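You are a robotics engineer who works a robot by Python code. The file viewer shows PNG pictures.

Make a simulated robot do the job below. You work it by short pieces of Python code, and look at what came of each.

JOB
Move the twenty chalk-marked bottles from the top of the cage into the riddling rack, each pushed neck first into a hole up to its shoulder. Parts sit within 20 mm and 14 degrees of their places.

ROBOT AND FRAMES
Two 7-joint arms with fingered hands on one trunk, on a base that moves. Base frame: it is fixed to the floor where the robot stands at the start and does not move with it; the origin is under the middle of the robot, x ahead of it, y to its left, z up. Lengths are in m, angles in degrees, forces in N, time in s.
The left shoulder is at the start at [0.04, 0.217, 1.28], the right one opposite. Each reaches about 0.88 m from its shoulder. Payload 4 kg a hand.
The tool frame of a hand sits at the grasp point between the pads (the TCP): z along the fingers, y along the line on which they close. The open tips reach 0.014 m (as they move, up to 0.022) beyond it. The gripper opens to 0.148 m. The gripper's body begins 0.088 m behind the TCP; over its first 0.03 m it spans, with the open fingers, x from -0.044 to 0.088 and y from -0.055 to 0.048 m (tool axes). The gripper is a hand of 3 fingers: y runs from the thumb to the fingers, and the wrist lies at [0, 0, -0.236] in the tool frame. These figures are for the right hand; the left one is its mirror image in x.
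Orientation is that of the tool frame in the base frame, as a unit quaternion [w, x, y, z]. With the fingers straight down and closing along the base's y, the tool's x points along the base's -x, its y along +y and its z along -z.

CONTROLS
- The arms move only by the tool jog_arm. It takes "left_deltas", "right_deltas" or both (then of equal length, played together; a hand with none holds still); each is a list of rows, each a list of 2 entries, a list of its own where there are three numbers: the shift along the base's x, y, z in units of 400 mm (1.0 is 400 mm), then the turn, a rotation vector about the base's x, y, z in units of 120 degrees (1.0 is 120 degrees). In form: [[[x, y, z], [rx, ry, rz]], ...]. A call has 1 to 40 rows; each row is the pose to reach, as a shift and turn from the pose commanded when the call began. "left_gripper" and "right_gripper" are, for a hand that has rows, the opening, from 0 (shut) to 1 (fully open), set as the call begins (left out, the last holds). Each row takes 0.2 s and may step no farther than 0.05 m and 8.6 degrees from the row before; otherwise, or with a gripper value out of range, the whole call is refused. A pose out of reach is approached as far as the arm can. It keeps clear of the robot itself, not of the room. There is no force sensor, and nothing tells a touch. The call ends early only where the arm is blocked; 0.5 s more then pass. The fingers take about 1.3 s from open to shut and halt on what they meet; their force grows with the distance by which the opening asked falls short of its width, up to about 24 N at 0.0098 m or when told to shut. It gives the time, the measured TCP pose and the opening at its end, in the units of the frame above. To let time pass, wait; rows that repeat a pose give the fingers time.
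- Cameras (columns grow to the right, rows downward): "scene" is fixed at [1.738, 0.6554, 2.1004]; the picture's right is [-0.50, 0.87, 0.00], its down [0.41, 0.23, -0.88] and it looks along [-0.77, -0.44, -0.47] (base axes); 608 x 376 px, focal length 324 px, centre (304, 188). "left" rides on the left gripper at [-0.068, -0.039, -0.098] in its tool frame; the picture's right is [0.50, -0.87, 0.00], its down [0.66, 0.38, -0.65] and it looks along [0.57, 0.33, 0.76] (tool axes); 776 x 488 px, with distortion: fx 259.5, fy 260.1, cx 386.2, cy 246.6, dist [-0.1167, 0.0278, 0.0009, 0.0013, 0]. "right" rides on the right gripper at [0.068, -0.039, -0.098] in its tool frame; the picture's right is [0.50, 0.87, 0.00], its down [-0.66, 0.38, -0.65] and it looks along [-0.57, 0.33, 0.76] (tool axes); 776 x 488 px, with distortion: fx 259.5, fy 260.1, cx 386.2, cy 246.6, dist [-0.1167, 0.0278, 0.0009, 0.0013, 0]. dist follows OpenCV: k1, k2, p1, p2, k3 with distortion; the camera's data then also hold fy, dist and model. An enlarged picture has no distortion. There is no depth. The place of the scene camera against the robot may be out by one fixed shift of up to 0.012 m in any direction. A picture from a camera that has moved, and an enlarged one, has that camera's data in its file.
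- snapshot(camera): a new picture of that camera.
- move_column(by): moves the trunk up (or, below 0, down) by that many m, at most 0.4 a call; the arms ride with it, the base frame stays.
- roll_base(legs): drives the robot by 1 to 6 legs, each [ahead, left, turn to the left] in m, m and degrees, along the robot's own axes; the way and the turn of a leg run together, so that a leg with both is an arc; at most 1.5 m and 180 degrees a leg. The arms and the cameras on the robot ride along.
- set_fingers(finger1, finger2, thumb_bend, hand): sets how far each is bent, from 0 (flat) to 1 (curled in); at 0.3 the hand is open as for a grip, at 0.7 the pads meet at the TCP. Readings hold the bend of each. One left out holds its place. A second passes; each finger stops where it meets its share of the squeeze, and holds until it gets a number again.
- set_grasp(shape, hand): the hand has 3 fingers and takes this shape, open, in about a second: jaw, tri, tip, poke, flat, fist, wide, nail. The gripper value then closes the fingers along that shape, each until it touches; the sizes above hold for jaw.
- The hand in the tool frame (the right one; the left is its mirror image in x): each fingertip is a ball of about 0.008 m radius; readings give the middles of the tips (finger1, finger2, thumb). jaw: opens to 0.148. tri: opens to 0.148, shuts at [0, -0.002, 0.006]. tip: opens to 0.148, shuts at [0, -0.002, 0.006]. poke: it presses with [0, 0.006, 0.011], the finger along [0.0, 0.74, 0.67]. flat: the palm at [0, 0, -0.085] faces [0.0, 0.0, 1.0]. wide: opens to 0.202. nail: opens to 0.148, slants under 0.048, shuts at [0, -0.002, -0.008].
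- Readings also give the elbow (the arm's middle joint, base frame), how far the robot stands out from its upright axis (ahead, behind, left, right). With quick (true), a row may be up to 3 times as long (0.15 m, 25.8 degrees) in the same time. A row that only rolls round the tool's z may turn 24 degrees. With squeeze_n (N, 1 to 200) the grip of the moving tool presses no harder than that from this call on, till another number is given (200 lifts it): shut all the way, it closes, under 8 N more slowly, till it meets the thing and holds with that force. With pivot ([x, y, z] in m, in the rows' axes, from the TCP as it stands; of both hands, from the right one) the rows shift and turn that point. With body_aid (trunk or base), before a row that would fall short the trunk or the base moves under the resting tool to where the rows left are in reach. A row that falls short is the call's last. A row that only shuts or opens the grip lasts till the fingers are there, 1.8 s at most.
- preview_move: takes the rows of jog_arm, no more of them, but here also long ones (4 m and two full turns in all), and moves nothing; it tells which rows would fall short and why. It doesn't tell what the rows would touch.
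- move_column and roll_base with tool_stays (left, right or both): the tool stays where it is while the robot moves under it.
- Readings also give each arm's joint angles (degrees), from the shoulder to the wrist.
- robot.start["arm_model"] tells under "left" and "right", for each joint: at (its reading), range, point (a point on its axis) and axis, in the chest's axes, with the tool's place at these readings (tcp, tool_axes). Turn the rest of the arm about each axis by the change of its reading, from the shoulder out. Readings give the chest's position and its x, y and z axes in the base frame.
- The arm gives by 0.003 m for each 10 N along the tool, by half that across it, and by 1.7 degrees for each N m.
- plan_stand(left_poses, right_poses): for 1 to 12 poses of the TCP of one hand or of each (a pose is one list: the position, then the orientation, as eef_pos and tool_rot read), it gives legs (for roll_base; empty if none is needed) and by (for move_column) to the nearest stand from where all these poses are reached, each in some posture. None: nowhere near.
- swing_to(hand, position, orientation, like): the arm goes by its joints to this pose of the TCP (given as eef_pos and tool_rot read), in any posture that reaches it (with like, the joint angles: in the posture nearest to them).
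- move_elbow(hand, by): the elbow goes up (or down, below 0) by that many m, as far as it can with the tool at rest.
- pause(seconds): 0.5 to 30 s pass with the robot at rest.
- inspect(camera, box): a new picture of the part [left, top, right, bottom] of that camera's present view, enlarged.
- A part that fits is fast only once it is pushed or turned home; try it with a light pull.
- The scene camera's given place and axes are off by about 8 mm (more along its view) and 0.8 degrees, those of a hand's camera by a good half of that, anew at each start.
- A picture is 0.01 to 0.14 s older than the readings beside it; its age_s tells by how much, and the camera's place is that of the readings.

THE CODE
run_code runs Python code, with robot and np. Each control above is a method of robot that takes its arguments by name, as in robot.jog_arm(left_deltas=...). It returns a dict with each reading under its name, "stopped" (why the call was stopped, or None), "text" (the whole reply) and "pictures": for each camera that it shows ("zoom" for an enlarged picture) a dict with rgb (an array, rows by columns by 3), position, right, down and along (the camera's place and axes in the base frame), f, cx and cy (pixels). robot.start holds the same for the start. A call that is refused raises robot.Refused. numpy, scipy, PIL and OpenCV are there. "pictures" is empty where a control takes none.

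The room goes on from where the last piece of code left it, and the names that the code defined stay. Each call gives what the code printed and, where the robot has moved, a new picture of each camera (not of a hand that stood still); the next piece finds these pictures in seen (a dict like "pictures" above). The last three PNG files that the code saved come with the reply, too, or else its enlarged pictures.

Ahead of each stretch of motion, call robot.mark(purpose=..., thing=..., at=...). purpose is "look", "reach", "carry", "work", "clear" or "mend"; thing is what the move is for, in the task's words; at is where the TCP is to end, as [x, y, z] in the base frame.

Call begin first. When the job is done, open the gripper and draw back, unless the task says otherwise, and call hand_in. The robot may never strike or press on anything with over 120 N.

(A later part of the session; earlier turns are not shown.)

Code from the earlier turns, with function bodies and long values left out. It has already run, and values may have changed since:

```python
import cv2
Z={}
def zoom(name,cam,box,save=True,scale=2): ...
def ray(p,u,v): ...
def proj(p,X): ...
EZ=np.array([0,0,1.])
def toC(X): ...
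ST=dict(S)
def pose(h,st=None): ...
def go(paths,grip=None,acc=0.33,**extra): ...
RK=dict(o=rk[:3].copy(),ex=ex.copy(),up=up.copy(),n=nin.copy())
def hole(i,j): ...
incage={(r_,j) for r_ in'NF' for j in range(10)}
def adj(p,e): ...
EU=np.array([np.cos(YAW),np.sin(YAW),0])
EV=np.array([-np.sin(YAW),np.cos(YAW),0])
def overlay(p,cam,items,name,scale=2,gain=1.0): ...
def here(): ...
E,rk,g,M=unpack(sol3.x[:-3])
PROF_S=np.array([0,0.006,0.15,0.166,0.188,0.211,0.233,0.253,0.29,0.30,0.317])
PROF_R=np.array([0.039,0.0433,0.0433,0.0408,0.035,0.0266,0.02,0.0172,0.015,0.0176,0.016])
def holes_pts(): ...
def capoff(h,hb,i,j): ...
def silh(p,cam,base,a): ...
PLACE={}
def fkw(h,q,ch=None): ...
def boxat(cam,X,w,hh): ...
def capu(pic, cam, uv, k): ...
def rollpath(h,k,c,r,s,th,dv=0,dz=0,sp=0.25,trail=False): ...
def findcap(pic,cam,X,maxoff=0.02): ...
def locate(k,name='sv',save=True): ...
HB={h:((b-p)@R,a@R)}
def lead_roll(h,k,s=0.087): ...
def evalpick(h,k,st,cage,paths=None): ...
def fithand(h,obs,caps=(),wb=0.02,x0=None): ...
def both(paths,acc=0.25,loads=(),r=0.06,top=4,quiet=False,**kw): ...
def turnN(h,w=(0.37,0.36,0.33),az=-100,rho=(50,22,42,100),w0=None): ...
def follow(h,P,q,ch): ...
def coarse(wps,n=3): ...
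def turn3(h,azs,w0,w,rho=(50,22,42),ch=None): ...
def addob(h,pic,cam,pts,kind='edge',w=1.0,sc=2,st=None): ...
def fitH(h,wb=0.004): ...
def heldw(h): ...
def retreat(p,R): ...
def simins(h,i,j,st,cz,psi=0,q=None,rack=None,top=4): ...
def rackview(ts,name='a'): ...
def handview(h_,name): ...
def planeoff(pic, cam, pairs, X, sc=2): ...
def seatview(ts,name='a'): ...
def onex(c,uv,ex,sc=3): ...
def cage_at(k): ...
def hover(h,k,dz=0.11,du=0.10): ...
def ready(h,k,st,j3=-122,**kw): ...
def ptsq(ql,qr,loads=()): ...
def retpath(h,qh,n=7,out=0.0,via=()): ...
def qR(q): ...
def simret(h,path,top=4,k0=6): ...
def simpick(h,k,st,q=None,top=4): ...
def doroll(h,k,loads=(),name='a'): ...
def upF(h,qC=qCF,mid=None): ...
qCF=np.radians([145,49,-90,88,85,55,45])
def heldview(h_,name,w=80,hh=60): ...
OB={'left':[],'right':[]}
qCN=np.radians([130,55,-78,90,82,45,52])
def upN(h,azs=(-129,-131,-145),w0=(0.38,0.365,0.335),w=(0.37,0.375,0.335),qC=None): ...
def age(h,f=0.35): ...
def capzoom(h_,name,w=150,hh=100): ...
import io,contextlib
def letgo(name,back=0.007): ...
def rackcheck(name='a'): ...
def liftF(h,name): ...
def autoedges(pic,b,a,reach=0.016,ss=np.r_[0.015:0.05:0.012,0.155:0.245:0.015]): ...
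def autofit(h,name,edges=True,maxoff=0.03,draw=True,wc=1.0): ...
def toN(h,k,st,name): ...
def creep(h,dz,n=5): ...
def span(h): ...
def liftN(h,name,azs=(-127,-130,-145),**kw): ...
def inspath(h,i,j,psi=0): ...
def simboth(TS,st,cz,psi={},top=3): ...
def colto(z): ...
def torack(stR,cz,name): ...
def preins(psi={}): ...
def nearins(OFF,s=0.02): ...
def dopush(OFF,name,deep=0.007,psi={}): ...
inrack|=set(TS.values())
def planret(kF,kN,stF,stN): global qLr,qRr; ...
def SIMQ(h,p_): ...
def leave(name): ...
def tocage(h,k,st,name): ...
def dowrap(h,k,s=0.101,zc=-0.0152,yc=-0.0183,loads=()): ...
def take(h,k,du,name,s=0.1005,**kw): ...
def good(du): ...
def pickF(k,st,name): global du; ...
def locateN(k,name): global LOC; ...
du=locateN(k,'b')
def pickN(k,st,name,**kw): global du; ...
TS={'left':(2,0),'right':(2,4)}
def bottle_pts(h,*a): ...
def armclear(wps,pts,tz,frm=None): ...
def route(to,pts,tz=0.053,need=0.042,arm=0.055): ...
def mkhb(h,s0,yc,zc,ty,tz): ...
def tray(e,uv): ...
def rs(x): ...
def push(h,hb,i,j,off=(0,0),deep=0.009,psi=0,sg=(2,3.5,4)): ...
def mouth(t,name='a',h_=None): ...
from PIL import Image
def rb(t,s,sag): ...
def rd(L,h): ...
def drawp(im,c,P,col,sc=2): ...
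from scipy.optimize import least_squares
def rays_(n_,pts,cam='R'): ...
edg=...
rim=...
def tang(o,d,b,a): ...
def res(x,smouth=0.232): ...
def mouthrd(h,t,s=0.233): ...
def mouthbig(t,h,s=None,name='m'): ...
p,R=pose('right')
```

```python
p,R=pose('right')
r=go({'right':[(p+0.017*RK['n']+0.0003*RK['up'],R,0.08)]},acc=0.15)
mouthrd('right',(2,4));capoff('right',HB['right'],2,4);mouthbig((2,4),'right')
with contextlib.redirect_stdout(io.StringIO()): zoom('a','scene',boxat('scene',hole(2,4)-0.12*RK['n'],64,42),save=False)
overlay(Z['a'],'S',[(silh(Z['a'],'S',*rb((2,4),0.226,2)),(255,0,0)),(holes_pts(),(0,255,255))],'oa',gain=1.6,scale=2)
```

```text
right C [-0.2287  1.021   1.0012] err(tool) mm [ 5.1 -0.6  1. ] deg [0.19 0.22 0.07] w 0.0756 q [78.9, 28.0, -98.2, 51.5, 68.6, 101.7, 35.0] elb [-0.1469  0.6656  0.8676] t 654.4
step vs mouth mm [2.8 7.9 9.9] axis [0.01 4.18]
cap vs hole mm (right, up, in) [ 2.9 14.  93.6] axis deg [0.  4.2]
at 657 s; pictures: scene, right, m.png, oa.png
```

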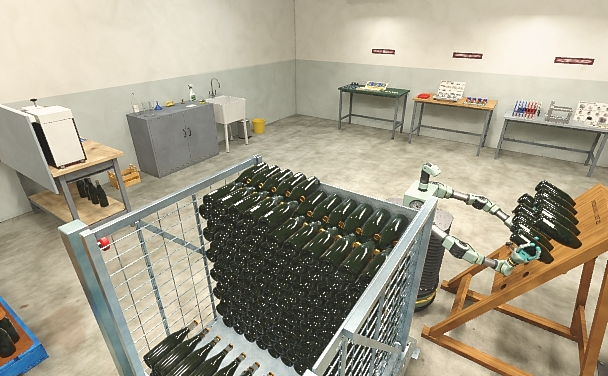

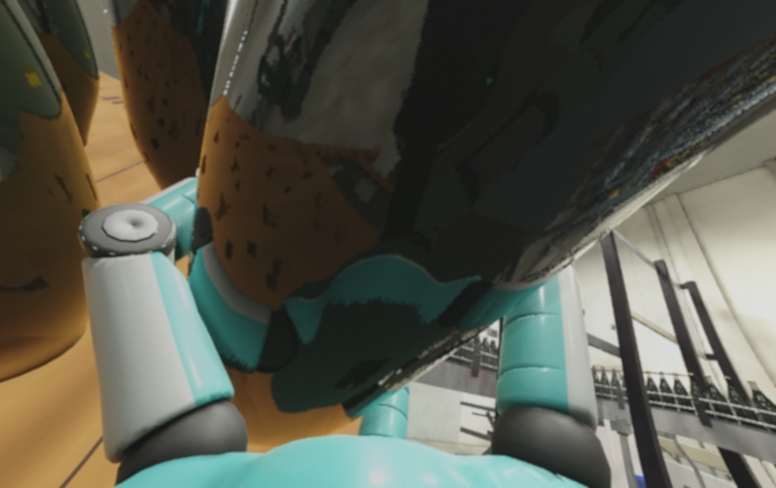

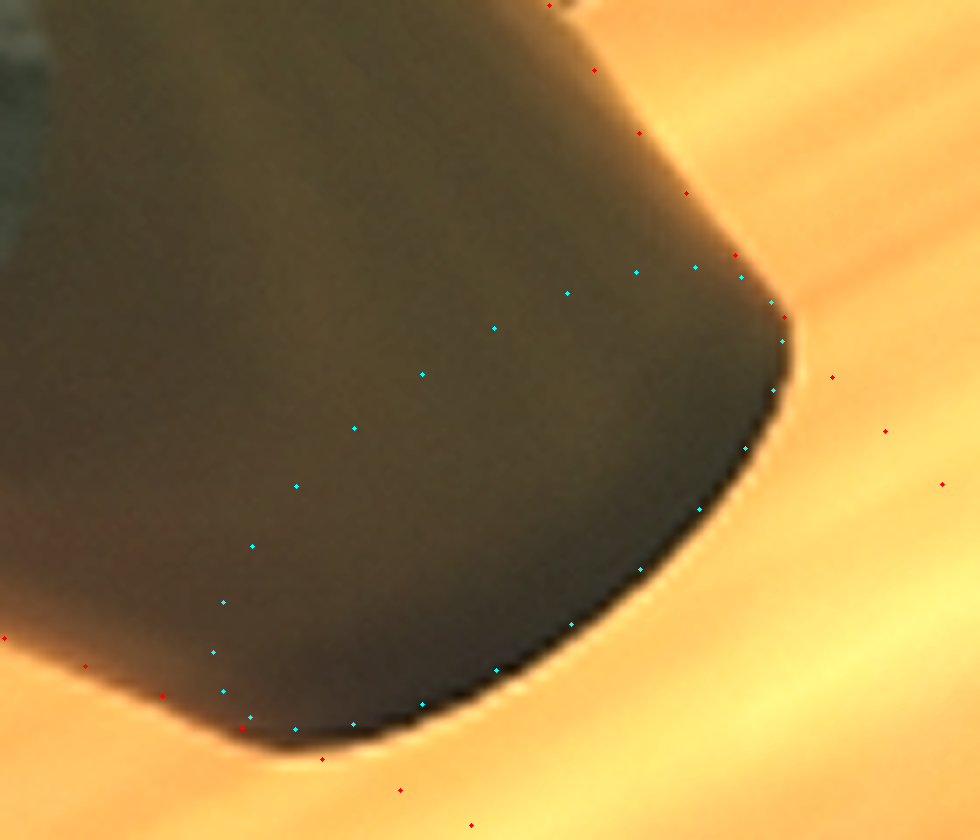

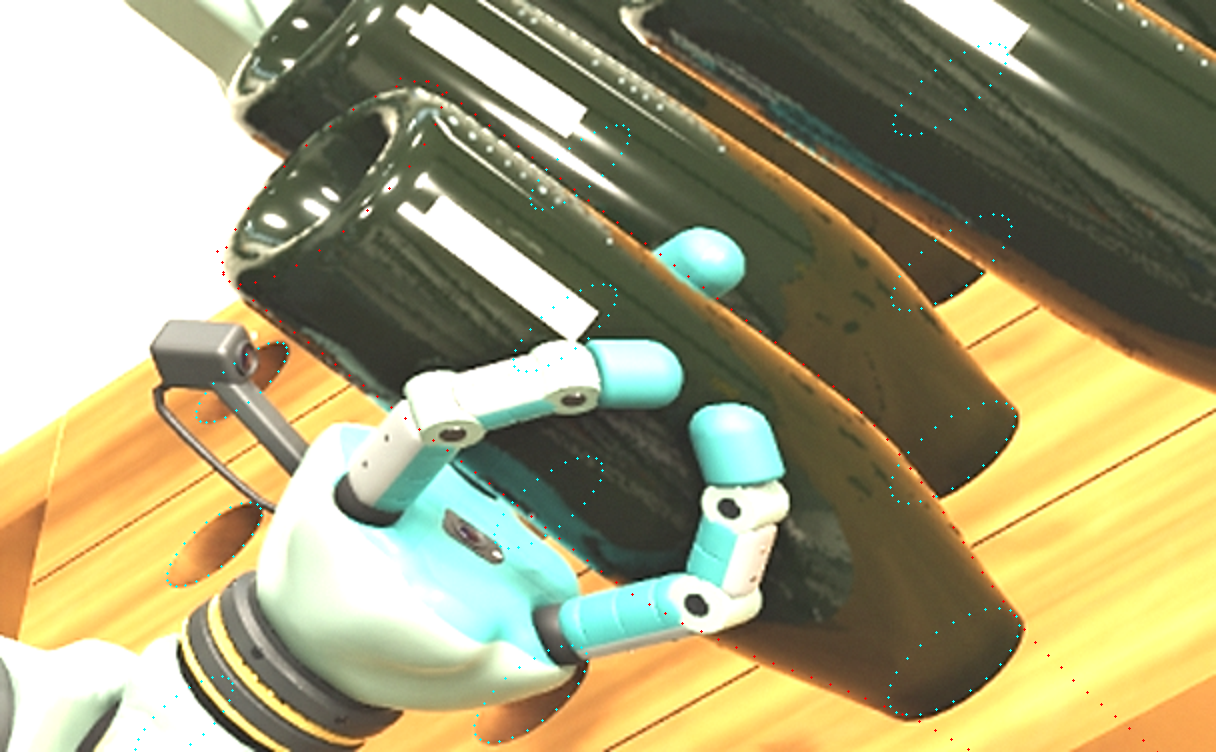

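```python
inrack|=set(TS.values());print(inrack,incage)
stF=(-0.04,-0.18,-30);stN=(-0.05,-0.04,2)
print(planret(('F',4),('N',4),stF,stN))
```

```text
{(2, 4), (3, 4), (2, 1), (3, 1), (2, 0), (3, 0), (2, 3), (3, 3), (2, 2), (3, 2)} {('N', 0), ('N', 3), ('F', 3), ('F', 0), ('N', 2), ('F', 2), ('N', 1), ('N', 4), ('F', 1), ('F', 4)}
[ 142.   39. -123.   58.  -92.  127.  -88.] [ 151.   23. -114.   98.  -91.  133.  104.]
{'deg': [136, 41, -109, 58, -106, 135, -90], 'err': 0.0, 'margin': (28.5, 6, 24), 'dq': 9, 'n': 25, 'elb': [-0.95, 0.55, 1.14], 'clear': [('hand-r20', (0.058, 18, 34)), ('arm-r20', (0.09, 7, 9)), ('hand-r21', (0.092, 19, 20)), ('hand-r30', (0.108, 21, 34))]}
{'deg': [152, 23, -115, 98, -91, 133, 104], 'err': 0.0001, 'margin': (18.3, 1, 29), 'dq': 5, 'n': 30, 'elb': [-0.18, 0.51, 1.24], 'clear': [('hand-r24', (0.043, 9, 33)), ('arm-r24', (0.045, 8, 9)), ('hand-r23', (0.056, 10, 33)), ('arm-r23', (0.058, 10, 9))]}
{'deg': [136, 41, -110, 58, -106, 135, -90], 'err': 0.0001, 'margin': (28.7, 6, 41), 'dq': 13, 'n': 42, 'elb': [-0.95, 0.55, 1.14], 'clear': [('hand-r21', (0.013, 3, 20)), ('arm-board', (0.028, 0, 9)), ('hand-board', (0.028, 0, 33))]}
{'deg': [152, 23, -115, 98, -91, 133, 104], 'err': 0.0001, 'margin': (18.3, 1, 41), 'dq': 14, 'n': 42, 'elb': [-0.18, 0.51, 1.24], 'clear': [('hand-r23', (0.022, 3, 20)), ('arm-board', (0.039, 0, 9)), ('hand-board', (0.039, 0, 33))]}
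{'arm-other': (0.264, 25, 9), 'hand-other': (0.211, 24, 15)}
(-0.04, -0.18, -30) margins [39, 61, 25, 37, 47, 32, 56] end [123, 57, -119, 59, -117, 122, -104] [('gate', 0.04), ('N4', 0.072), ('stack', 0.116), ('N3', 0.143)]
(-0.05, -0.04, 2) margins [24, 32, 34, 32, 70, 38, 25] end [120, 10, -100, 100, -91, 98, 147] [('body', 0.069), ('N2', 0.105), ('N3', 0.111), ('gate', 0.116)]
True
at 657 s; pictures: none, as the robot has not moved
```

```python
leave('bottles 9 and 10')
```

```text
left C [-0.7618  1.0072  1.0004] err(tool) mm [ 0.9  0.9 -3.1] deg [ 0.39 -0.11 -0.26] w 0.1411 q [79.2, 25.1, -100.8, 46.4, 59.5, 109.6, 33.9] elb [-0.8543  0.6713  0.8688] t 658.9
right C [-0.2304  1.0167  0.9968] err(tool) mm [-0.  -2.4 -3.5] deg [0.25 0.66 0.06] w 0.1361 q [78.5, 29.0, -97.5, 53.8, 67.1, 102.8, 33.3] elb [-0.1445  0.662   0.869 ] t 658.9
left C [-0.8511  0.8158  1.0574] err(tool) mm [ 0.3  3.  -1.6] deg [ 0.02 -0.3   0.07] w 0.1311 q [137.4, 40.6, -111.3, 56.6, -106.0, 136.5, -91.9] elb [-0.943   0.5437  1.1427] t 670.2
right C [-0.3458  0.6582  1.0385] err(tool) mm [ 1.1  1.3 -0.2] deg [0.05 0.28 0.14] w 0.129 q [152.9, 23.0, -115.6, 97.0, -90.2, 132.6, 102.8] elb [-0.176   0.5064  1.2386] t 670.2
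at 670 s; pictures: scene, right, left, oa.png
```

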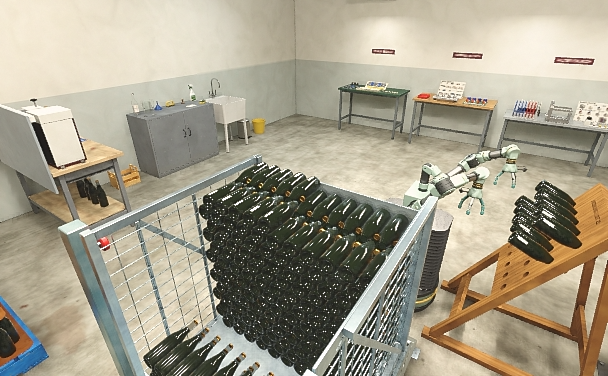

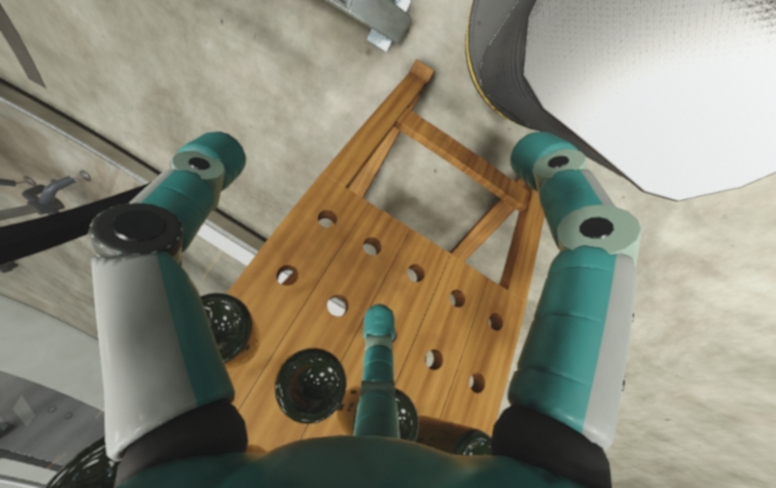

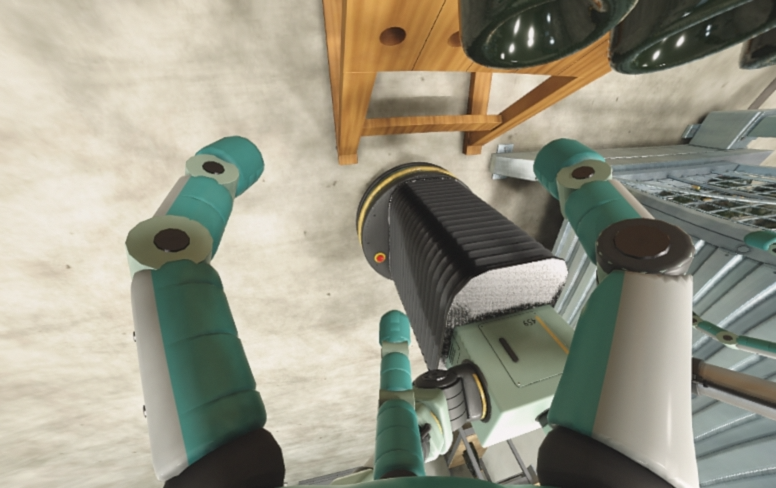

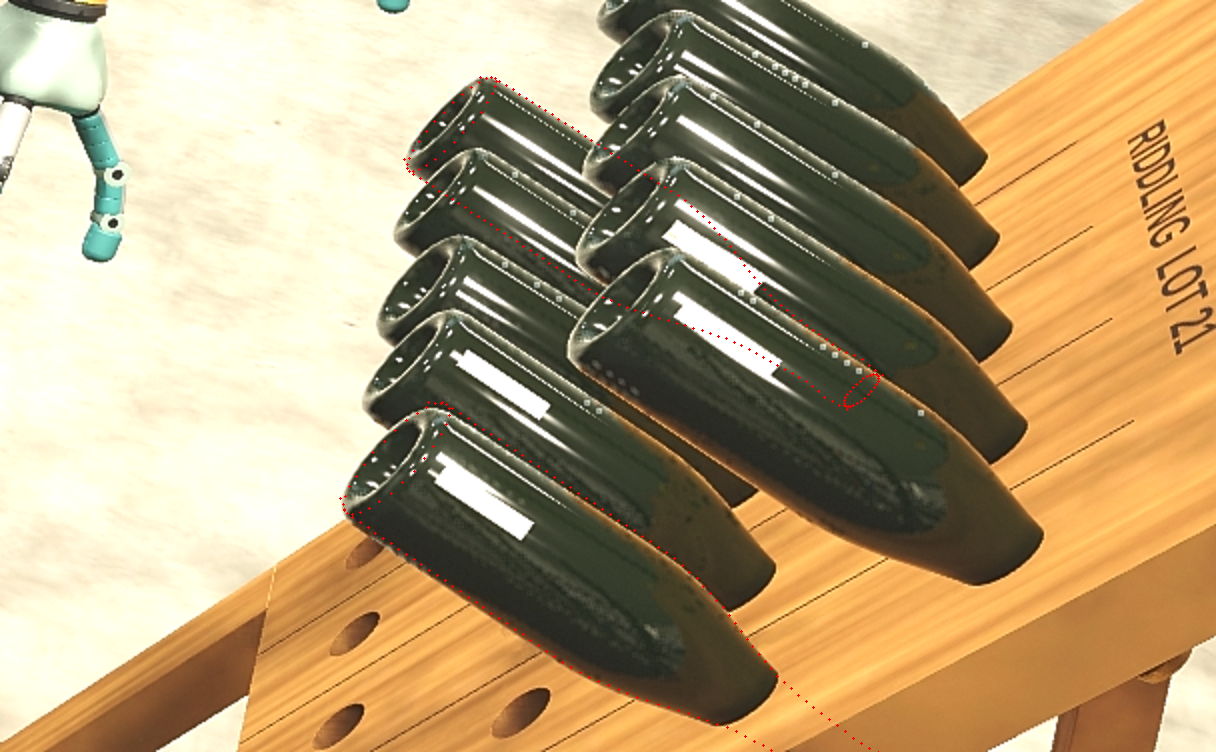

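```python
def pickF(k,st,name,s=0.103):
    global du
    du=tocage('left',k,st,name)
    if not(du is not None and abs(du)<0.009 and here()[0]>-0.052): return
    du=doroll('left',k,name='b')
    if good(du) and take('left',k,du,name,s=s): autofit('left','a');return True
print(pickF(('F',4),stF,'bottle 11'))
```

```text
[[-0.48, 0.24, -18.0], [-0.04, -0.18, -30.0]]
base path [('column-gate', (0.029, 23)), ('outR', (0.044, 23)), ('gate', (0.062, 23)), ('railR', (0.086, 23)), ('footL', (0.092, 0))]
trunk [-0.503, 0.002] t 675.5
base (array([-0.0339, -0.1715]), np.float64(-29.66211539424224)) [-0.0464, -0.1693, -33.6] out [0.612, 0.276, 0.509, 0.405] t 684.4
(np.float64(-0.03388008496686518), np.float64(-0.17152588911940067), np.float64(-29.66211539424224)) [-0.0429 -0.1705  1.3319]
(np.float64(-0.03388008496686518), np.float64(-0.17152588911940067), np.float64(-29.66211539424224)) margins [38, 61, 24, 40, 48, 33, 60] end [123, 57, -120, 61, -115, 121, -101] [('gate', 0.038), ('N4', 0.076), ('stack', 0.114), ('N3', 0.149)]
('F', 4) cap area 0.78 miss 0.4 mm, shift along u 0.4 mm
{'deg': [129, 48, -119, 44, -109, 130, -112], 'err': 0.0001, 'margin': (27.9, 3, 25), 'dq': 4, 'n': 26, 'elb': [0.42, 0.11, 1.48], 'clear': [('hand-F3', (-0.005, 12, 20)), ('hand-F2', (0.02, 11, 20)), ('arm-gate', (0.037, 11, 1)), ('hand-lowF', (0.037, 12, 0))]}
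left C [ 0.6753 -0.0086  1.3488] err(tool) mm [-3.3 -2.1  2.2] deg [-0.05  0.16 -0.09] w 0.1057 q [129.4, 48.9, -119.5, 45.6, -109.0, 130.1, -111.4] elb [0.4186 0.1152 1.4849] t 690.1
('F', 4) cap area 0.81 miss 0.3 mm, shift along u -0.2 mm
{'deg': [124, 57, -120, 62, -116, 121, -101], 'err': 0.0001, 'margin': (21.7, 3, 3), 'dq': 3, 'n': 10, 'elb': [0.42, 0.16, 1.44], 'clear': [('hand-F4', (0.002, 9, 23)), ('hand-lowF', (0.003, 9, 10)), ('arm-gate', (0.037, 9, 1)), ('hand-lowN', (0.046, 9, 0))]}
left C [0.6673 0.0436 1.252 ] err(tool) mm [-2.8 -1.6  2.2] deg [-0.17 -0.06  0.05] w 0.145 q [125.8, 58.3, -121.4, 64.2, -115.3, 120.6, -99.7] elb [0.4103 0.1615 1.446 ] t 692.5
left C [0.6683 0.043  1.2527] err(tool) mm [-3.8 -2.3  1.5] deg [-0.28  0.05 -0.07] w 0.1019 q [125.9, 58.2, -121.5, 64.1, -115.4, 120.7, -99.8] elb [0.4103 0.1615 1.446 ] t 695.3
  tips [[-0.0471, 0.0271, 0.0056], [0.0461, 0.0271, 0.0065], [0.0005, -0.0731, 0.0063]] [0.45, 0.46, 0.37]
s 0.055 r 0.0498 dir [ 0.    0.92 -0.4 ] [0.   0.91 0.41]
s 0.149 r 0.0503 dir [ 0.    0.91 -0.42] [0.   0.91 0.42]
s 0.103 r 0.0586 dir [ 0.   -0.93 -0.36] [ 0.   -0.93  0.36]
[ 0.0005 -0.0184 -0.0147]
Traceback (most recent call last):
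  File "code260", line 7, in <module>
    print(pickF(('F',4),stF,'bottle 11'))
          ~~~~~^^^^^^^^^^^^^^^^^^^^^^^^^
  File "code260", line 6, in pickF
    if good(du) and take('left',k,du,name,s=s): autofit('left','a');return True
                    ~~~~^^^^^^^^^^^^^^^^^^^^^^
  File "code228", line 21, in take
    T=np.array(ST[h+'_fingertips']);assert 0.08<ST[h+'_gripper_width']<0.116 and abs(T[0,0]+T[1,0])<0.012 and T[2,1]>-0.073
                                           ^^^^^^^^^^^^^^^^^^^^^^^^^^^^^^^^^^^^^^^^^^^^^^^^^^^^^^^^^^^^^^^^^^^^^^^^^^^^^^^^
AssertionError
at 695 s; pictures: scene, right, left, o2.png
```

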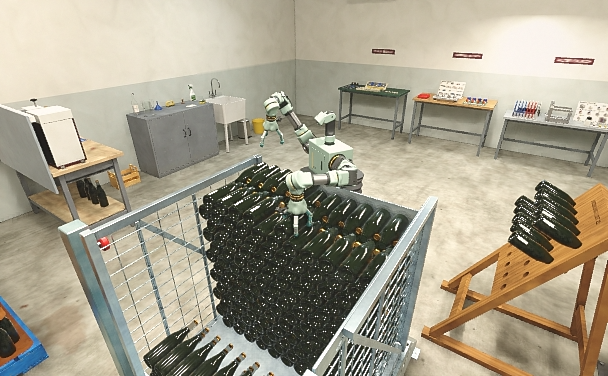

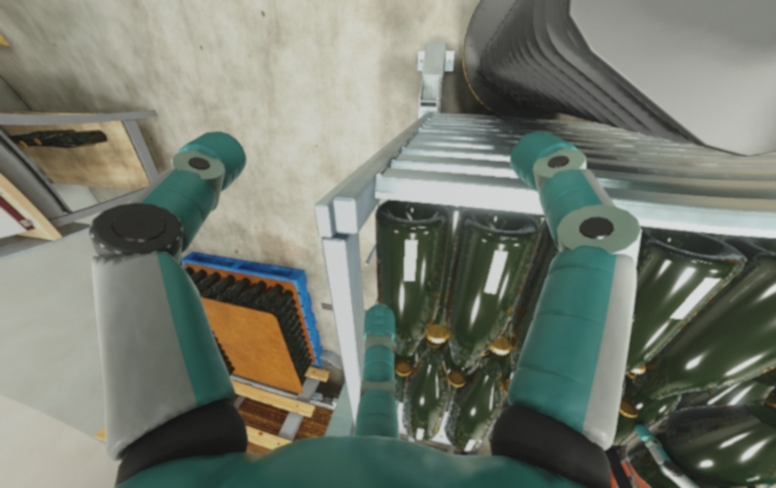

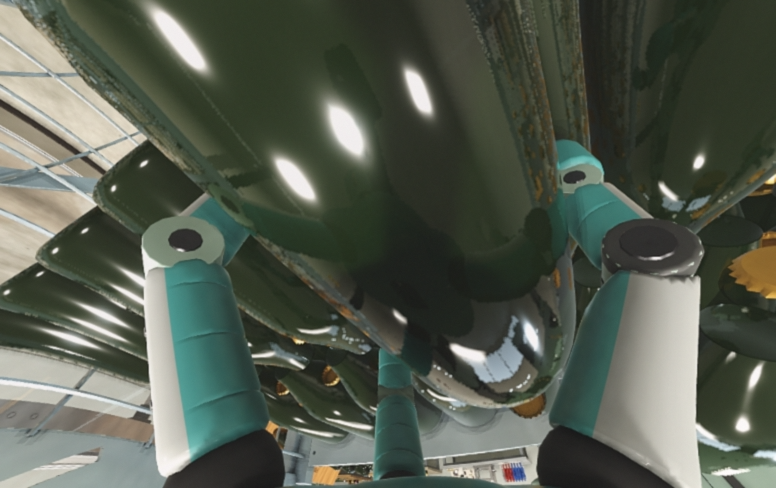

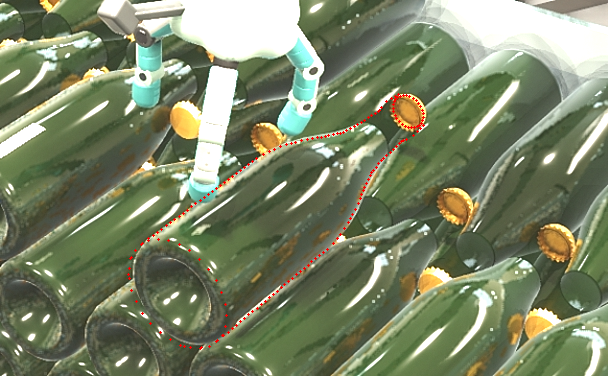

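```python
h='left';k=('F',4);name='bottle 11'
robot.mark(purpose='carry',thing=name,at=[float(x) for x in fkw(h,qCF)[0]]);creep(h,0.002,6)
```

```text
0.002 0.0835 [[-0.0302, 0.0269, 0.0042], [0.0304, 0.0264, 0.0041], [0.0001, -0.0665, 0.0051]] [0.54, 0.54, 0.42] [0.6663 0.0423 1.2518] 697.2
at 697 s; pictures: scene, left
```

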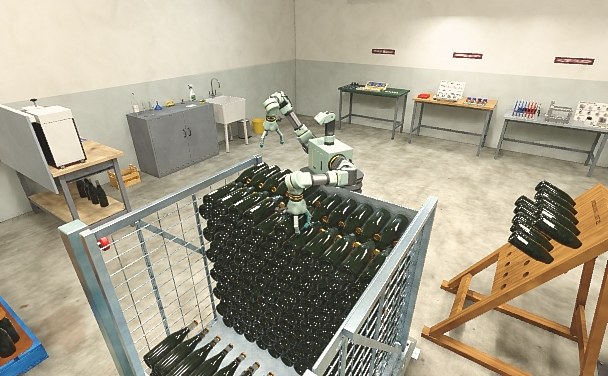

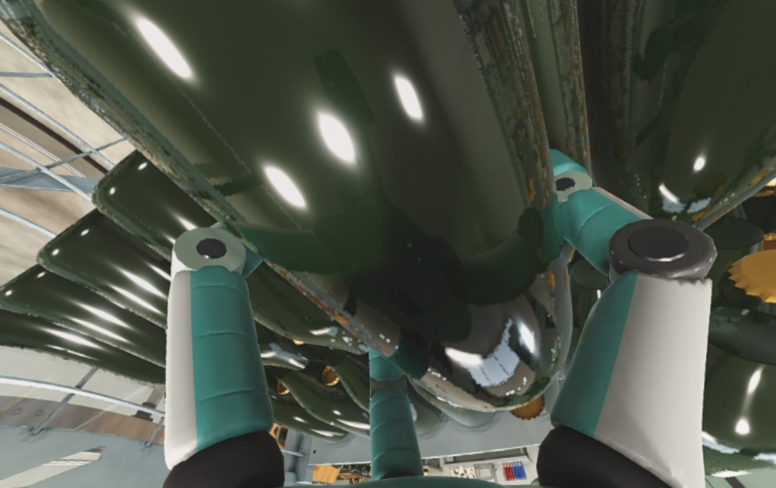

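```python
def take(h,k,du,name,s=0.103,**kw):
    PLACE[k]=(PLACE[k][0]+0.85*du*EU,PLACE[k][1]);dowrap(h,k,s=s,zc=-0.0143 if h=='left' else -0.0158)
    T=np.array(ST[h+'_fingertips']);assert 0.08<ST[h+'_gripper_width']<0.116 and abs(T[0,0]+T[1,0])<0.012 and T[2,1]>-0.0755
    if ST[h+'_gripper_width']>0.092:
        robot.mark(purpose='carry',thing=name,at=[float(x) for x in fkw(h,qCN if k[0]=='N' else qCF)[0]]);creep(h,0.002,6)
    assert ST[h+'_gripper_width']<0.093
    incage.discard(k);PLACE.pop(k);OB[h]=[]
    return (liftF if k[0]=='F' else liftN)(h,name,**kw)
incage.discard(k);PLACE.pop(k);OB[h]=[]
if liftF(h,name): autofit('left','a')
```

```text
{'deg': [140, 49, -82, 88, 84, 50, 46], 'err': 0.0001, 'margin': (21.0, 6, 8), 'dq': 9, 'n': 36, 'elb': [0.38, 0.14, 1.54], 'clear': [('bot-lowF', (-0.003, 0, 0)), ('hand-lowF', (0.006, 0, 0)), ('bot-lowN', (0.025, 0, 3)), ('bot-stack', (0.031, 0, 0)), ('arm-gate', (0.038, 0, 1)), ('hand-stack', (0.051, 0, 20)), ('hand-lowN', (0.066, 0, 0))]}
   thumb 0.34 fingers 0.48 axial -0.97..0.00
left C [ 0.3227 -0.095   1.9551] err(tool) mm [ 4.  -2.5 -2.9] deg [-0.03  0.15  0.25] w 0.0768 q [141.4, 49.0, -83.2, 87.8, 83.5, 50.1, 46.3] elb [0.373  0.1354 1.5421] t 705.9
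[[-0.0199, 0.0214, 0.0017], [0.0193, 0.0264, 0.0023], [-0.0005, -0.066, 0.0029]]
a {'position': array([1.738 , 0.6554, 2.1004]), 'right': array([-0.4956,  0.8685,  0.    ]), 'down': array([ 0.4051,  0.2311, -0.8846]), 'along': array([-0.7683, -0.4384, -0.4664]), 'f': 2027.4, 'cx': 329.1, 'cy': 1008.9, 'age_s': 0.07} (376, 608, 3)
left cap 0.35 edges 12
left s0 0.1041 yc,zc [-0.0188 -0.0196] tilt y,z [3.2 5.1] cap [ 0.2118 -0.007  -0.0008] rms 0.3
at 706 s; pictures: scene, left, oa.png
```

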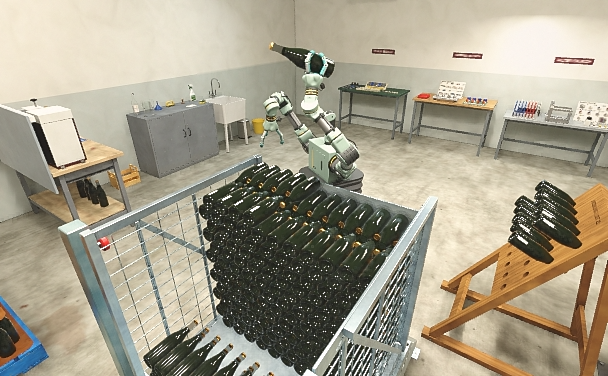

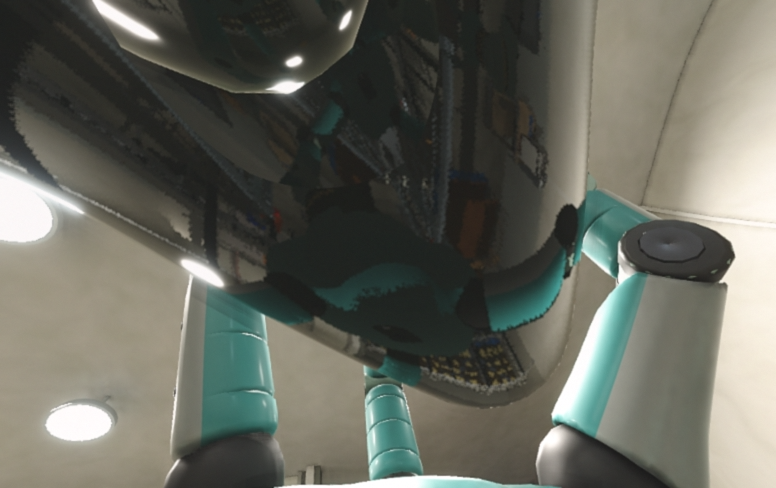

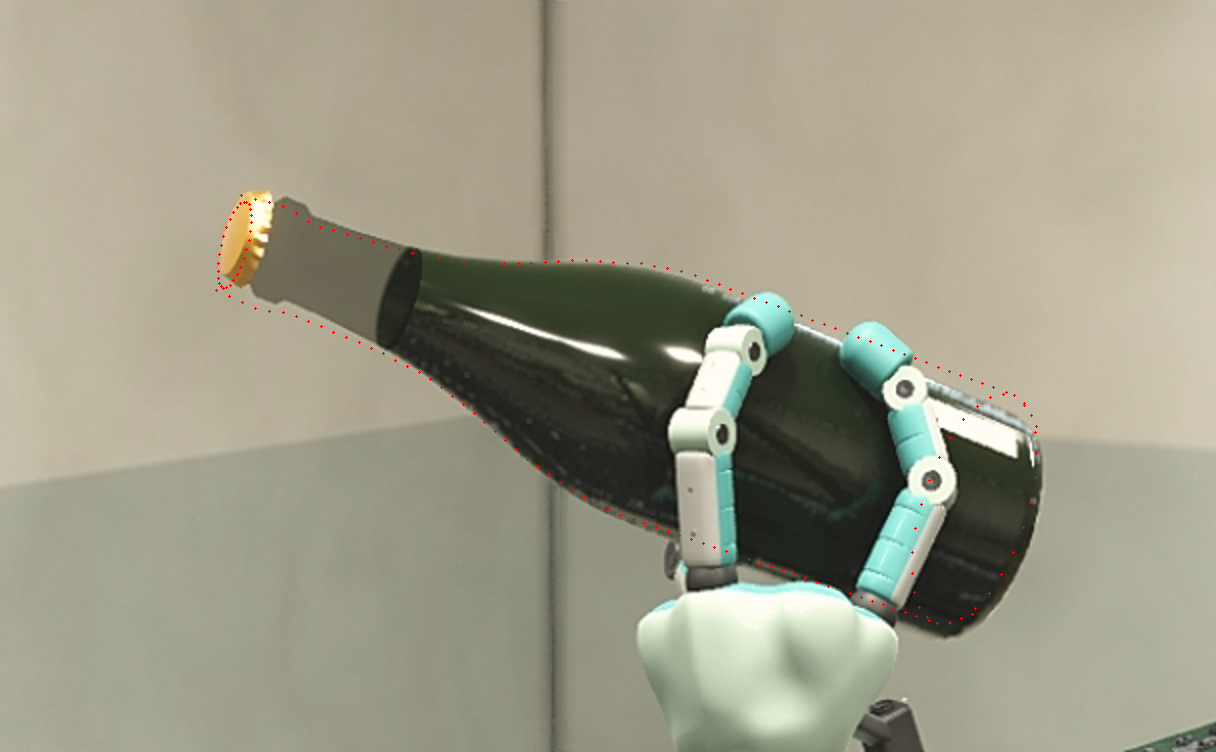

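```python
print(pickN(('N',4),stN,'bottle 12'))
```

```text
base path [('column-gate', (0.019, 3)), ('outR', (0.062, 0)), ('gate', (0.064, 0)), ('N3', (0.104, 9)), ('N2', (0.104, 6))]
base (array([-0.0506, -0.0365]), np.float64(1.756374476469363)) [-0.0556, -0.0367, -2.2] out [0.443, 0.276, 0.547, 0.406] t 708.7
(np.float64(-0.05064603070815438), np.float64(-0.03649701714305468), np.float64(1.756374476469363))
(np.float64(-0.05064603070815438), np.float64(-0.03649701714305468), np.float64(1.756374476469363)) margins [23, 32, 32, 32, 71, 39, 26] end [121, 10, -101, 100, -89, 97, 146] [('body', 0.069), ('N2', 0.11), ('N3', 0.114), ('gate', 0.12)]
left cap 0.38 edges 0
left s0 0.1067 yc,zc [-0.0215 -0.0182] tilt y,z [1.7 5.3] cap [ 0.2093 -0.0151  0.0014] rms 1.3
('N', 4) cap area 0.73 miss 0.2 mm, shift along u 3.4 mm
{'deg': [136, 9, -105, 92, -87, 117, 127], 'err': 0.0001, 'margin': (18.3, 1, 0), 'dq': 4, 'n': 25, 'elb': [0.26, -0.27, 1.59], 'clear': [('hand-N3', (-0.005, 11, 20)), ('hand-N2', (0.02, 10, 20)), ('hand-gate', (0.033, 10, 0)), ('hand-lowN', (0.035, 10, 0))]}
right C [ 0.3397 -0.0543  1.3522] err(tool) mm [ 1.3 -1.3 -1.4] deg [0.18 0.17 0.02] w 0.1035 q [136.4, 8.9, -105.0, 93.1, -86.5, 117.4, 127.5] elb [ 0.2502 -0.2753  1.5939] t 714.2
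('N', 4) cap area 1.20 miss 7.5 mm, shift along u 8.1 mm
('N', 4) face [200.3 272.4] area 0.60 miss 0.1 du 9.3
None
at 714 s; pictures: scene, right, left, oa.png, o2.png
```

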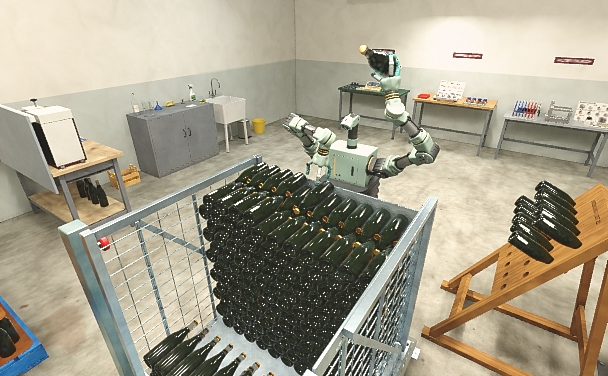

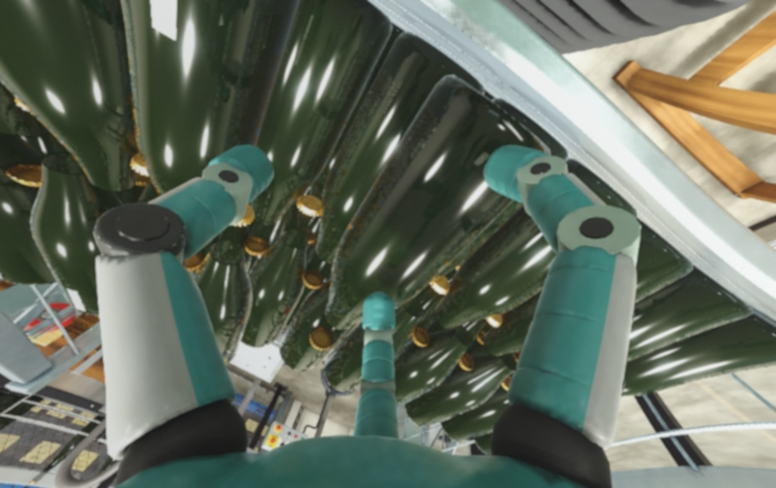

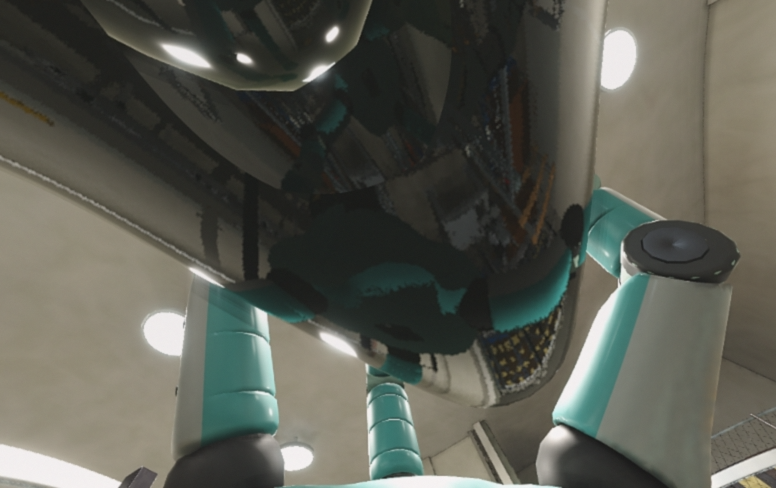

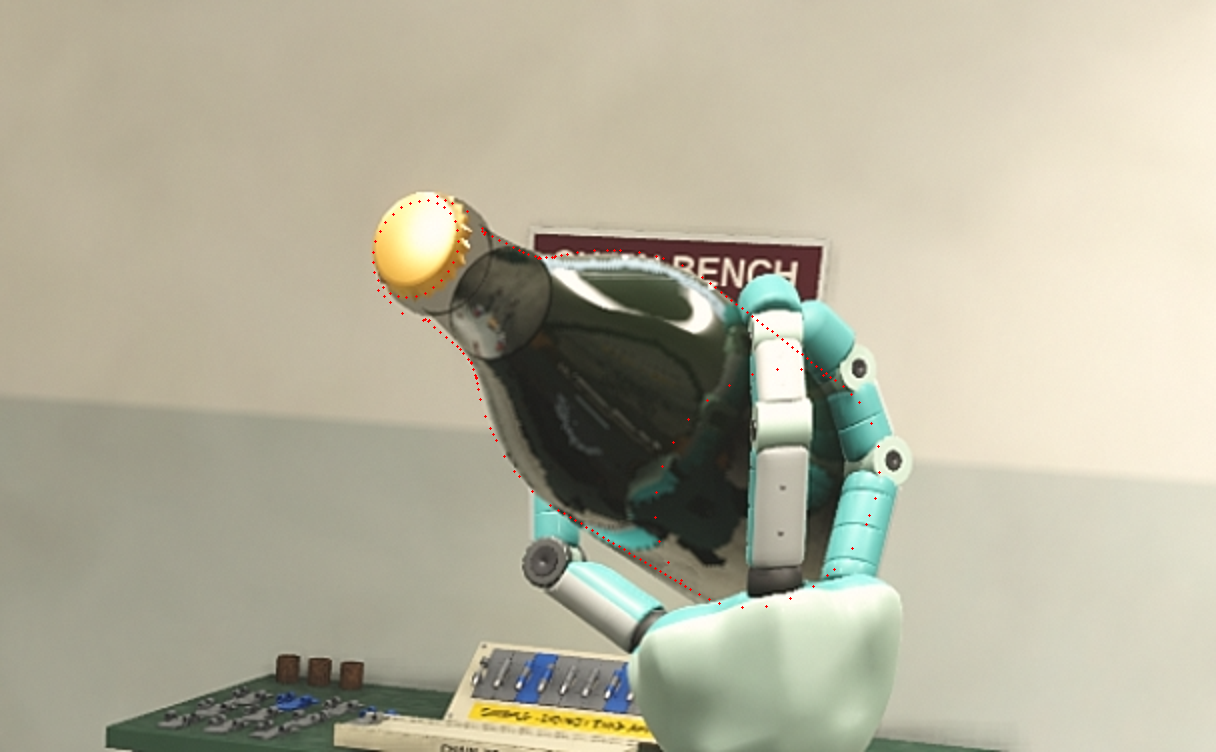

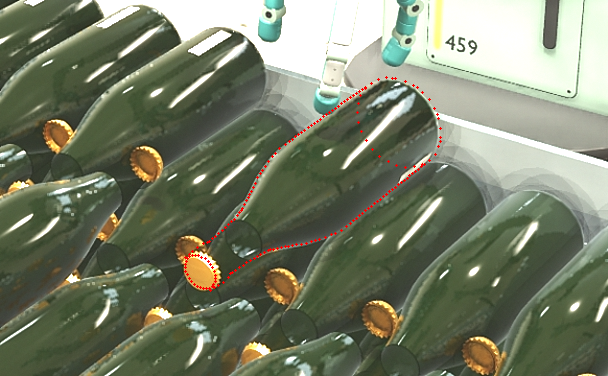

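```python
print(take('right',('N',4),du,'bottle 12',s=0.102))
```

```text
{'deg': [121, 10, -101, 98, -90, 97, 145], 'err': 0.0, 'margin': (27.1, 7, 9), 'dq': 3, 'n': 10, 'elb': [0.31, -0.28, 1.52], 'clear': [('hand-N4', (0.001, 9, 23)), ('hand-lowN', (0.002, 9, 0)), ('hand-gate', (0.036, 7, 0)), ('hand-lowF', (0.042, 9, 10))]}
right C [ 0.3635 -0.0033  1.2495] err(tool) mm [1.7 0.1 0.3] deg [0.06 0.05 0.05] w 0.1416 q [120.9, 10.3, -100.8, 99.7, -90.5, 97.0, 146.4] elb [ 0.3104 -0.28    1.5149] t 717.2
right C [ 0.3631 -0.0035  1.2522] err(tool) mm [ 2.1 -0.  -2.4] deg [-0.28  0.18  0.05] w 0.1039 q [120.9, 10.6, -100.6, 99.6, -90.2, 97.1, 146.1] elb [ 0.3097 -0.2818  1.5165] t 719.6
  tips [[0.0472, 0.0272, 0.0057], [-0.0502, 0.0288, 0.0054], [0.0001, -0.073, 0.0048]] [0.45, 0.43, 0.38]
s 0.054 r 0.0508 dir [-0.    0.91 -0.4 ] [0.   0.91 0.41]
s 0.151 r 0.0522 dir [-0.    0.92 -0.39] [0.   0.92 0.4 ]
s 0.101 r 0.0575 dir [-0.   -0.93 -0.36] [-0.   -0.94  0.35]
[-0.0009 -0.0191 -0.0153]
0.002 0.0848 [[0.0306, 0.0253, 0.0041], [-0.0329, 0.0257, 0.0056], [0.0001, -0.0664, 0.0037]] [0.54, 0.52, 0.42] [ 0.3637 -0.0056  1.2514] 721.4
right C [ 0.3655 -0.0031  1.2729] err(tool) mm [ 1.6  0.4 -1.1] deg [-0.4   0.07  0.05] w 0.0848 q [123.0, 10.6, -99.9, 97.6, -88.9, 99.2, 143.6] elb [ 0.3046 -0.2845  1.526 ] t 722.7
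span 0.09175
{'deg': [132, 55, -80, 90, 83, 46, 52], 'err': 0.0, 'margin': (23.7, 6, 16), 'dq': 10, 'n': 37, 'elb': [0.18, -0.53, 1.49], 'clear': [('bot-gate', (0.006, 0, 0)), ('bot-lowN', (0.02, 0, 0)), ('hand-lowN', (0.031, 0, 0)), ('bot-lowF', (0.048, 0, 3)), ('bot-stack', (0.057, 0, 0))]}
   thumb 0.54 fingers -0.01 axial 0.00..0.90
right C [ 0.3018 -0.3186  1.911 ] err(tool) mm [-0.6  3.5  0.6] deg [ 0.52 -0.31 -0.02] w 0.0771 q [132.8, 55.5, -81.0, 89.8, 81.6, 45.2, 53.6] elb [ 0.1661 -0.5333  1.4954] t 730.8
[[0.0195, 0.0245, 0.002], [-0.0227, 0.0235, 0.0033], [0.0001, -0.066, 0.0045]]
right cap 0.92 edges 0
right s0 0.1009 yc,zc [-0.0195 -0.0177] tilt y,z [-0.2 -2.1] cap [-0.216  -0.0204 -0.0256] rms 0.0
True
at 731 s; pictures: scene, right, oa.png
```

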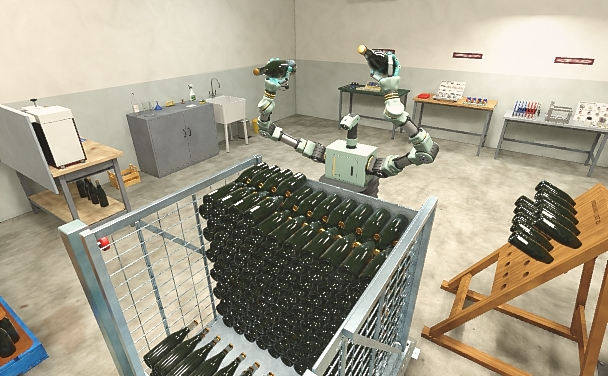

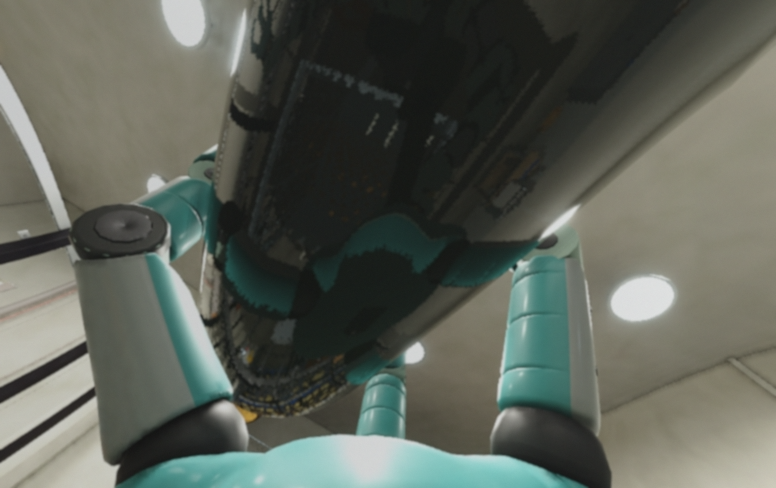

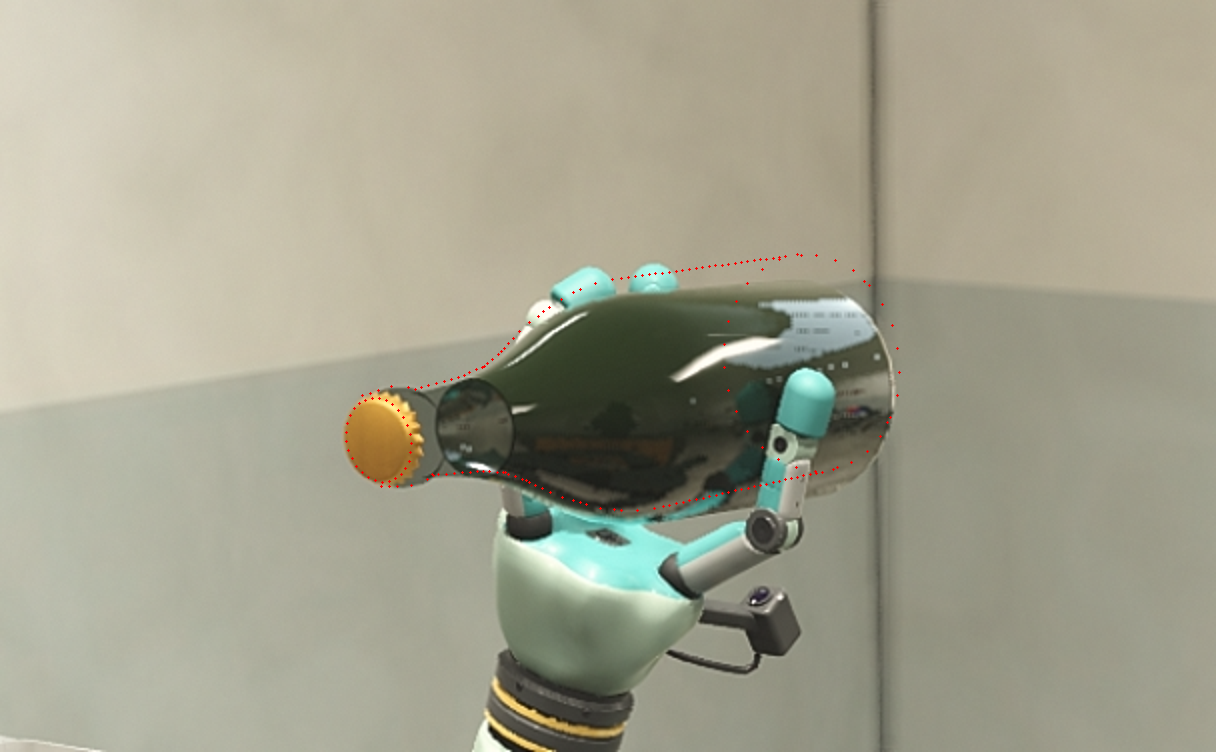

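```python
addob('right',Z['a'],'S',[(620,295),(700,289),(800,284),(660,521),(735,512),(830,490),(440,388),(450,477),(540,340),(560,503)],w=0.7);fitH('right')
TS={'left':(1,1),'right':(1,2)}
for st,cz in(((-0.5,0.26,90),0.85),((-0.5,0.22,90),0.85),((-0.5,0.18,90),0.85),((-0.5,0.22,90),0.9)):
    try: simboth(TS,st,cz)
    except Exception as e: print(st,cz,'ERR',e)
print([toC(hole(i,2)) for i in range(4)],RK['n']@EU,RK['n']@EV,RK['n']@EZ)
```

```text
right s0 0.1027 yc,zc [-0.0272 -0.0216] tilt y,z [ 2.1 -1.3] cap [-0.2141 -0.0194 -0.0263] rms 0.7
(-0.5, 0.26, 90) 0.85 left err 0.0081 m (0.0, 4, 6) seat [76, 20, -108, 66, 72, 114, 11] [('hand-other', 0.002), ('hand-board', 0.03), ('arm-board', 0.049)] [(0.031, 'bot-r21'), (0.034, 'bot-other')]
(-0.5, 0.26, 90) 0.85 right err 0.0 m (8.8, 4, 5) seat [72, 0, -104, 44, 67, 115, 12] [('hand-other', 0.002), ('arm-board', 0.027), ('hand-board', 0.028)] [(0.03, 'bot-other'), (0.032, 'bot-r22')]
(-0.5, 0.22, 90) 0.85 left err 0.0001 m (6.2, 4, 6) seat [75, 14, -107, 50, 76, 108, 24] [('hand-other', 0.002), ('hand-board', 0.03), ('arm-board', 0.048)] [(0.03, 'bot-r21'), (0.034, 'bot-other')]
(-0.5, 0.22, 90) 0.85 right err 1.2428 m (0.0, 4, 16) seat [70, -16, -145, 2, 115, 104, 42] [('hand-other', 0.002), ('hand-board', 0.028), ('arm-board', 0.036)] [(0.03, 'bot-other'), (0.033, 'bot-r22')]
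(-0.5, 0.18, 90) 0.85 left err 1.3722 m (0.0, 1, 18) seat [72, -2, -107, 11, 81, 96, 51] [('hand-other', 0.002), ('hand-board', 0.03), ('arm-board', 0.048)] [(0.029, 'bot-r21'), (0.034, 'bot-other')]
(-0.5, 0.18, 90) 0.85 right err 0.0576 m (0.0, 3, 16) seat [77, -10, -147, 19, 120, 111, 35] [('hand-other', 0.002), ('hand-board', 0.028), ('arm-other', 0.049)] [(0.03, 'bot-other'), (0.032, 'bot-r22')]
(-0.5, 0.22, 90) 0.9 left err 0.0001 m (5.3, 4, 6) seat [69, 9, -107, 37, 73, 110, 30] [('hand-other', 0.002), ('hand-board', 0.03), ('arm-board', 0.048)] [(0.026, 'bot-r21'), (0.034, 'bot-other')]
(-0.5, 0.22, 90) 0.9 right err 0.0408 m (0.0, 3, 16) seat [72, -11, -147, 19, 112, 119, 30] [('hand-other', 0.002), ('hand-board', 0.028), ('arm-other', 0.049)] [(0.029, 'bot-r22'), (0.03, 'bot-other')]
[array([-0.5007,  0.9542,  0.6371]), array([-0.5007,  1.0343,  0.7756]), array([-0.5007,  1.1144,  0.9141]), array([-0.5007,  1.1946,  1.0526])] 0.00021964870305949536 0.8655725541731726 -0.5007834913578694
at 731 s; pictures: none, as the robot has not moved
```

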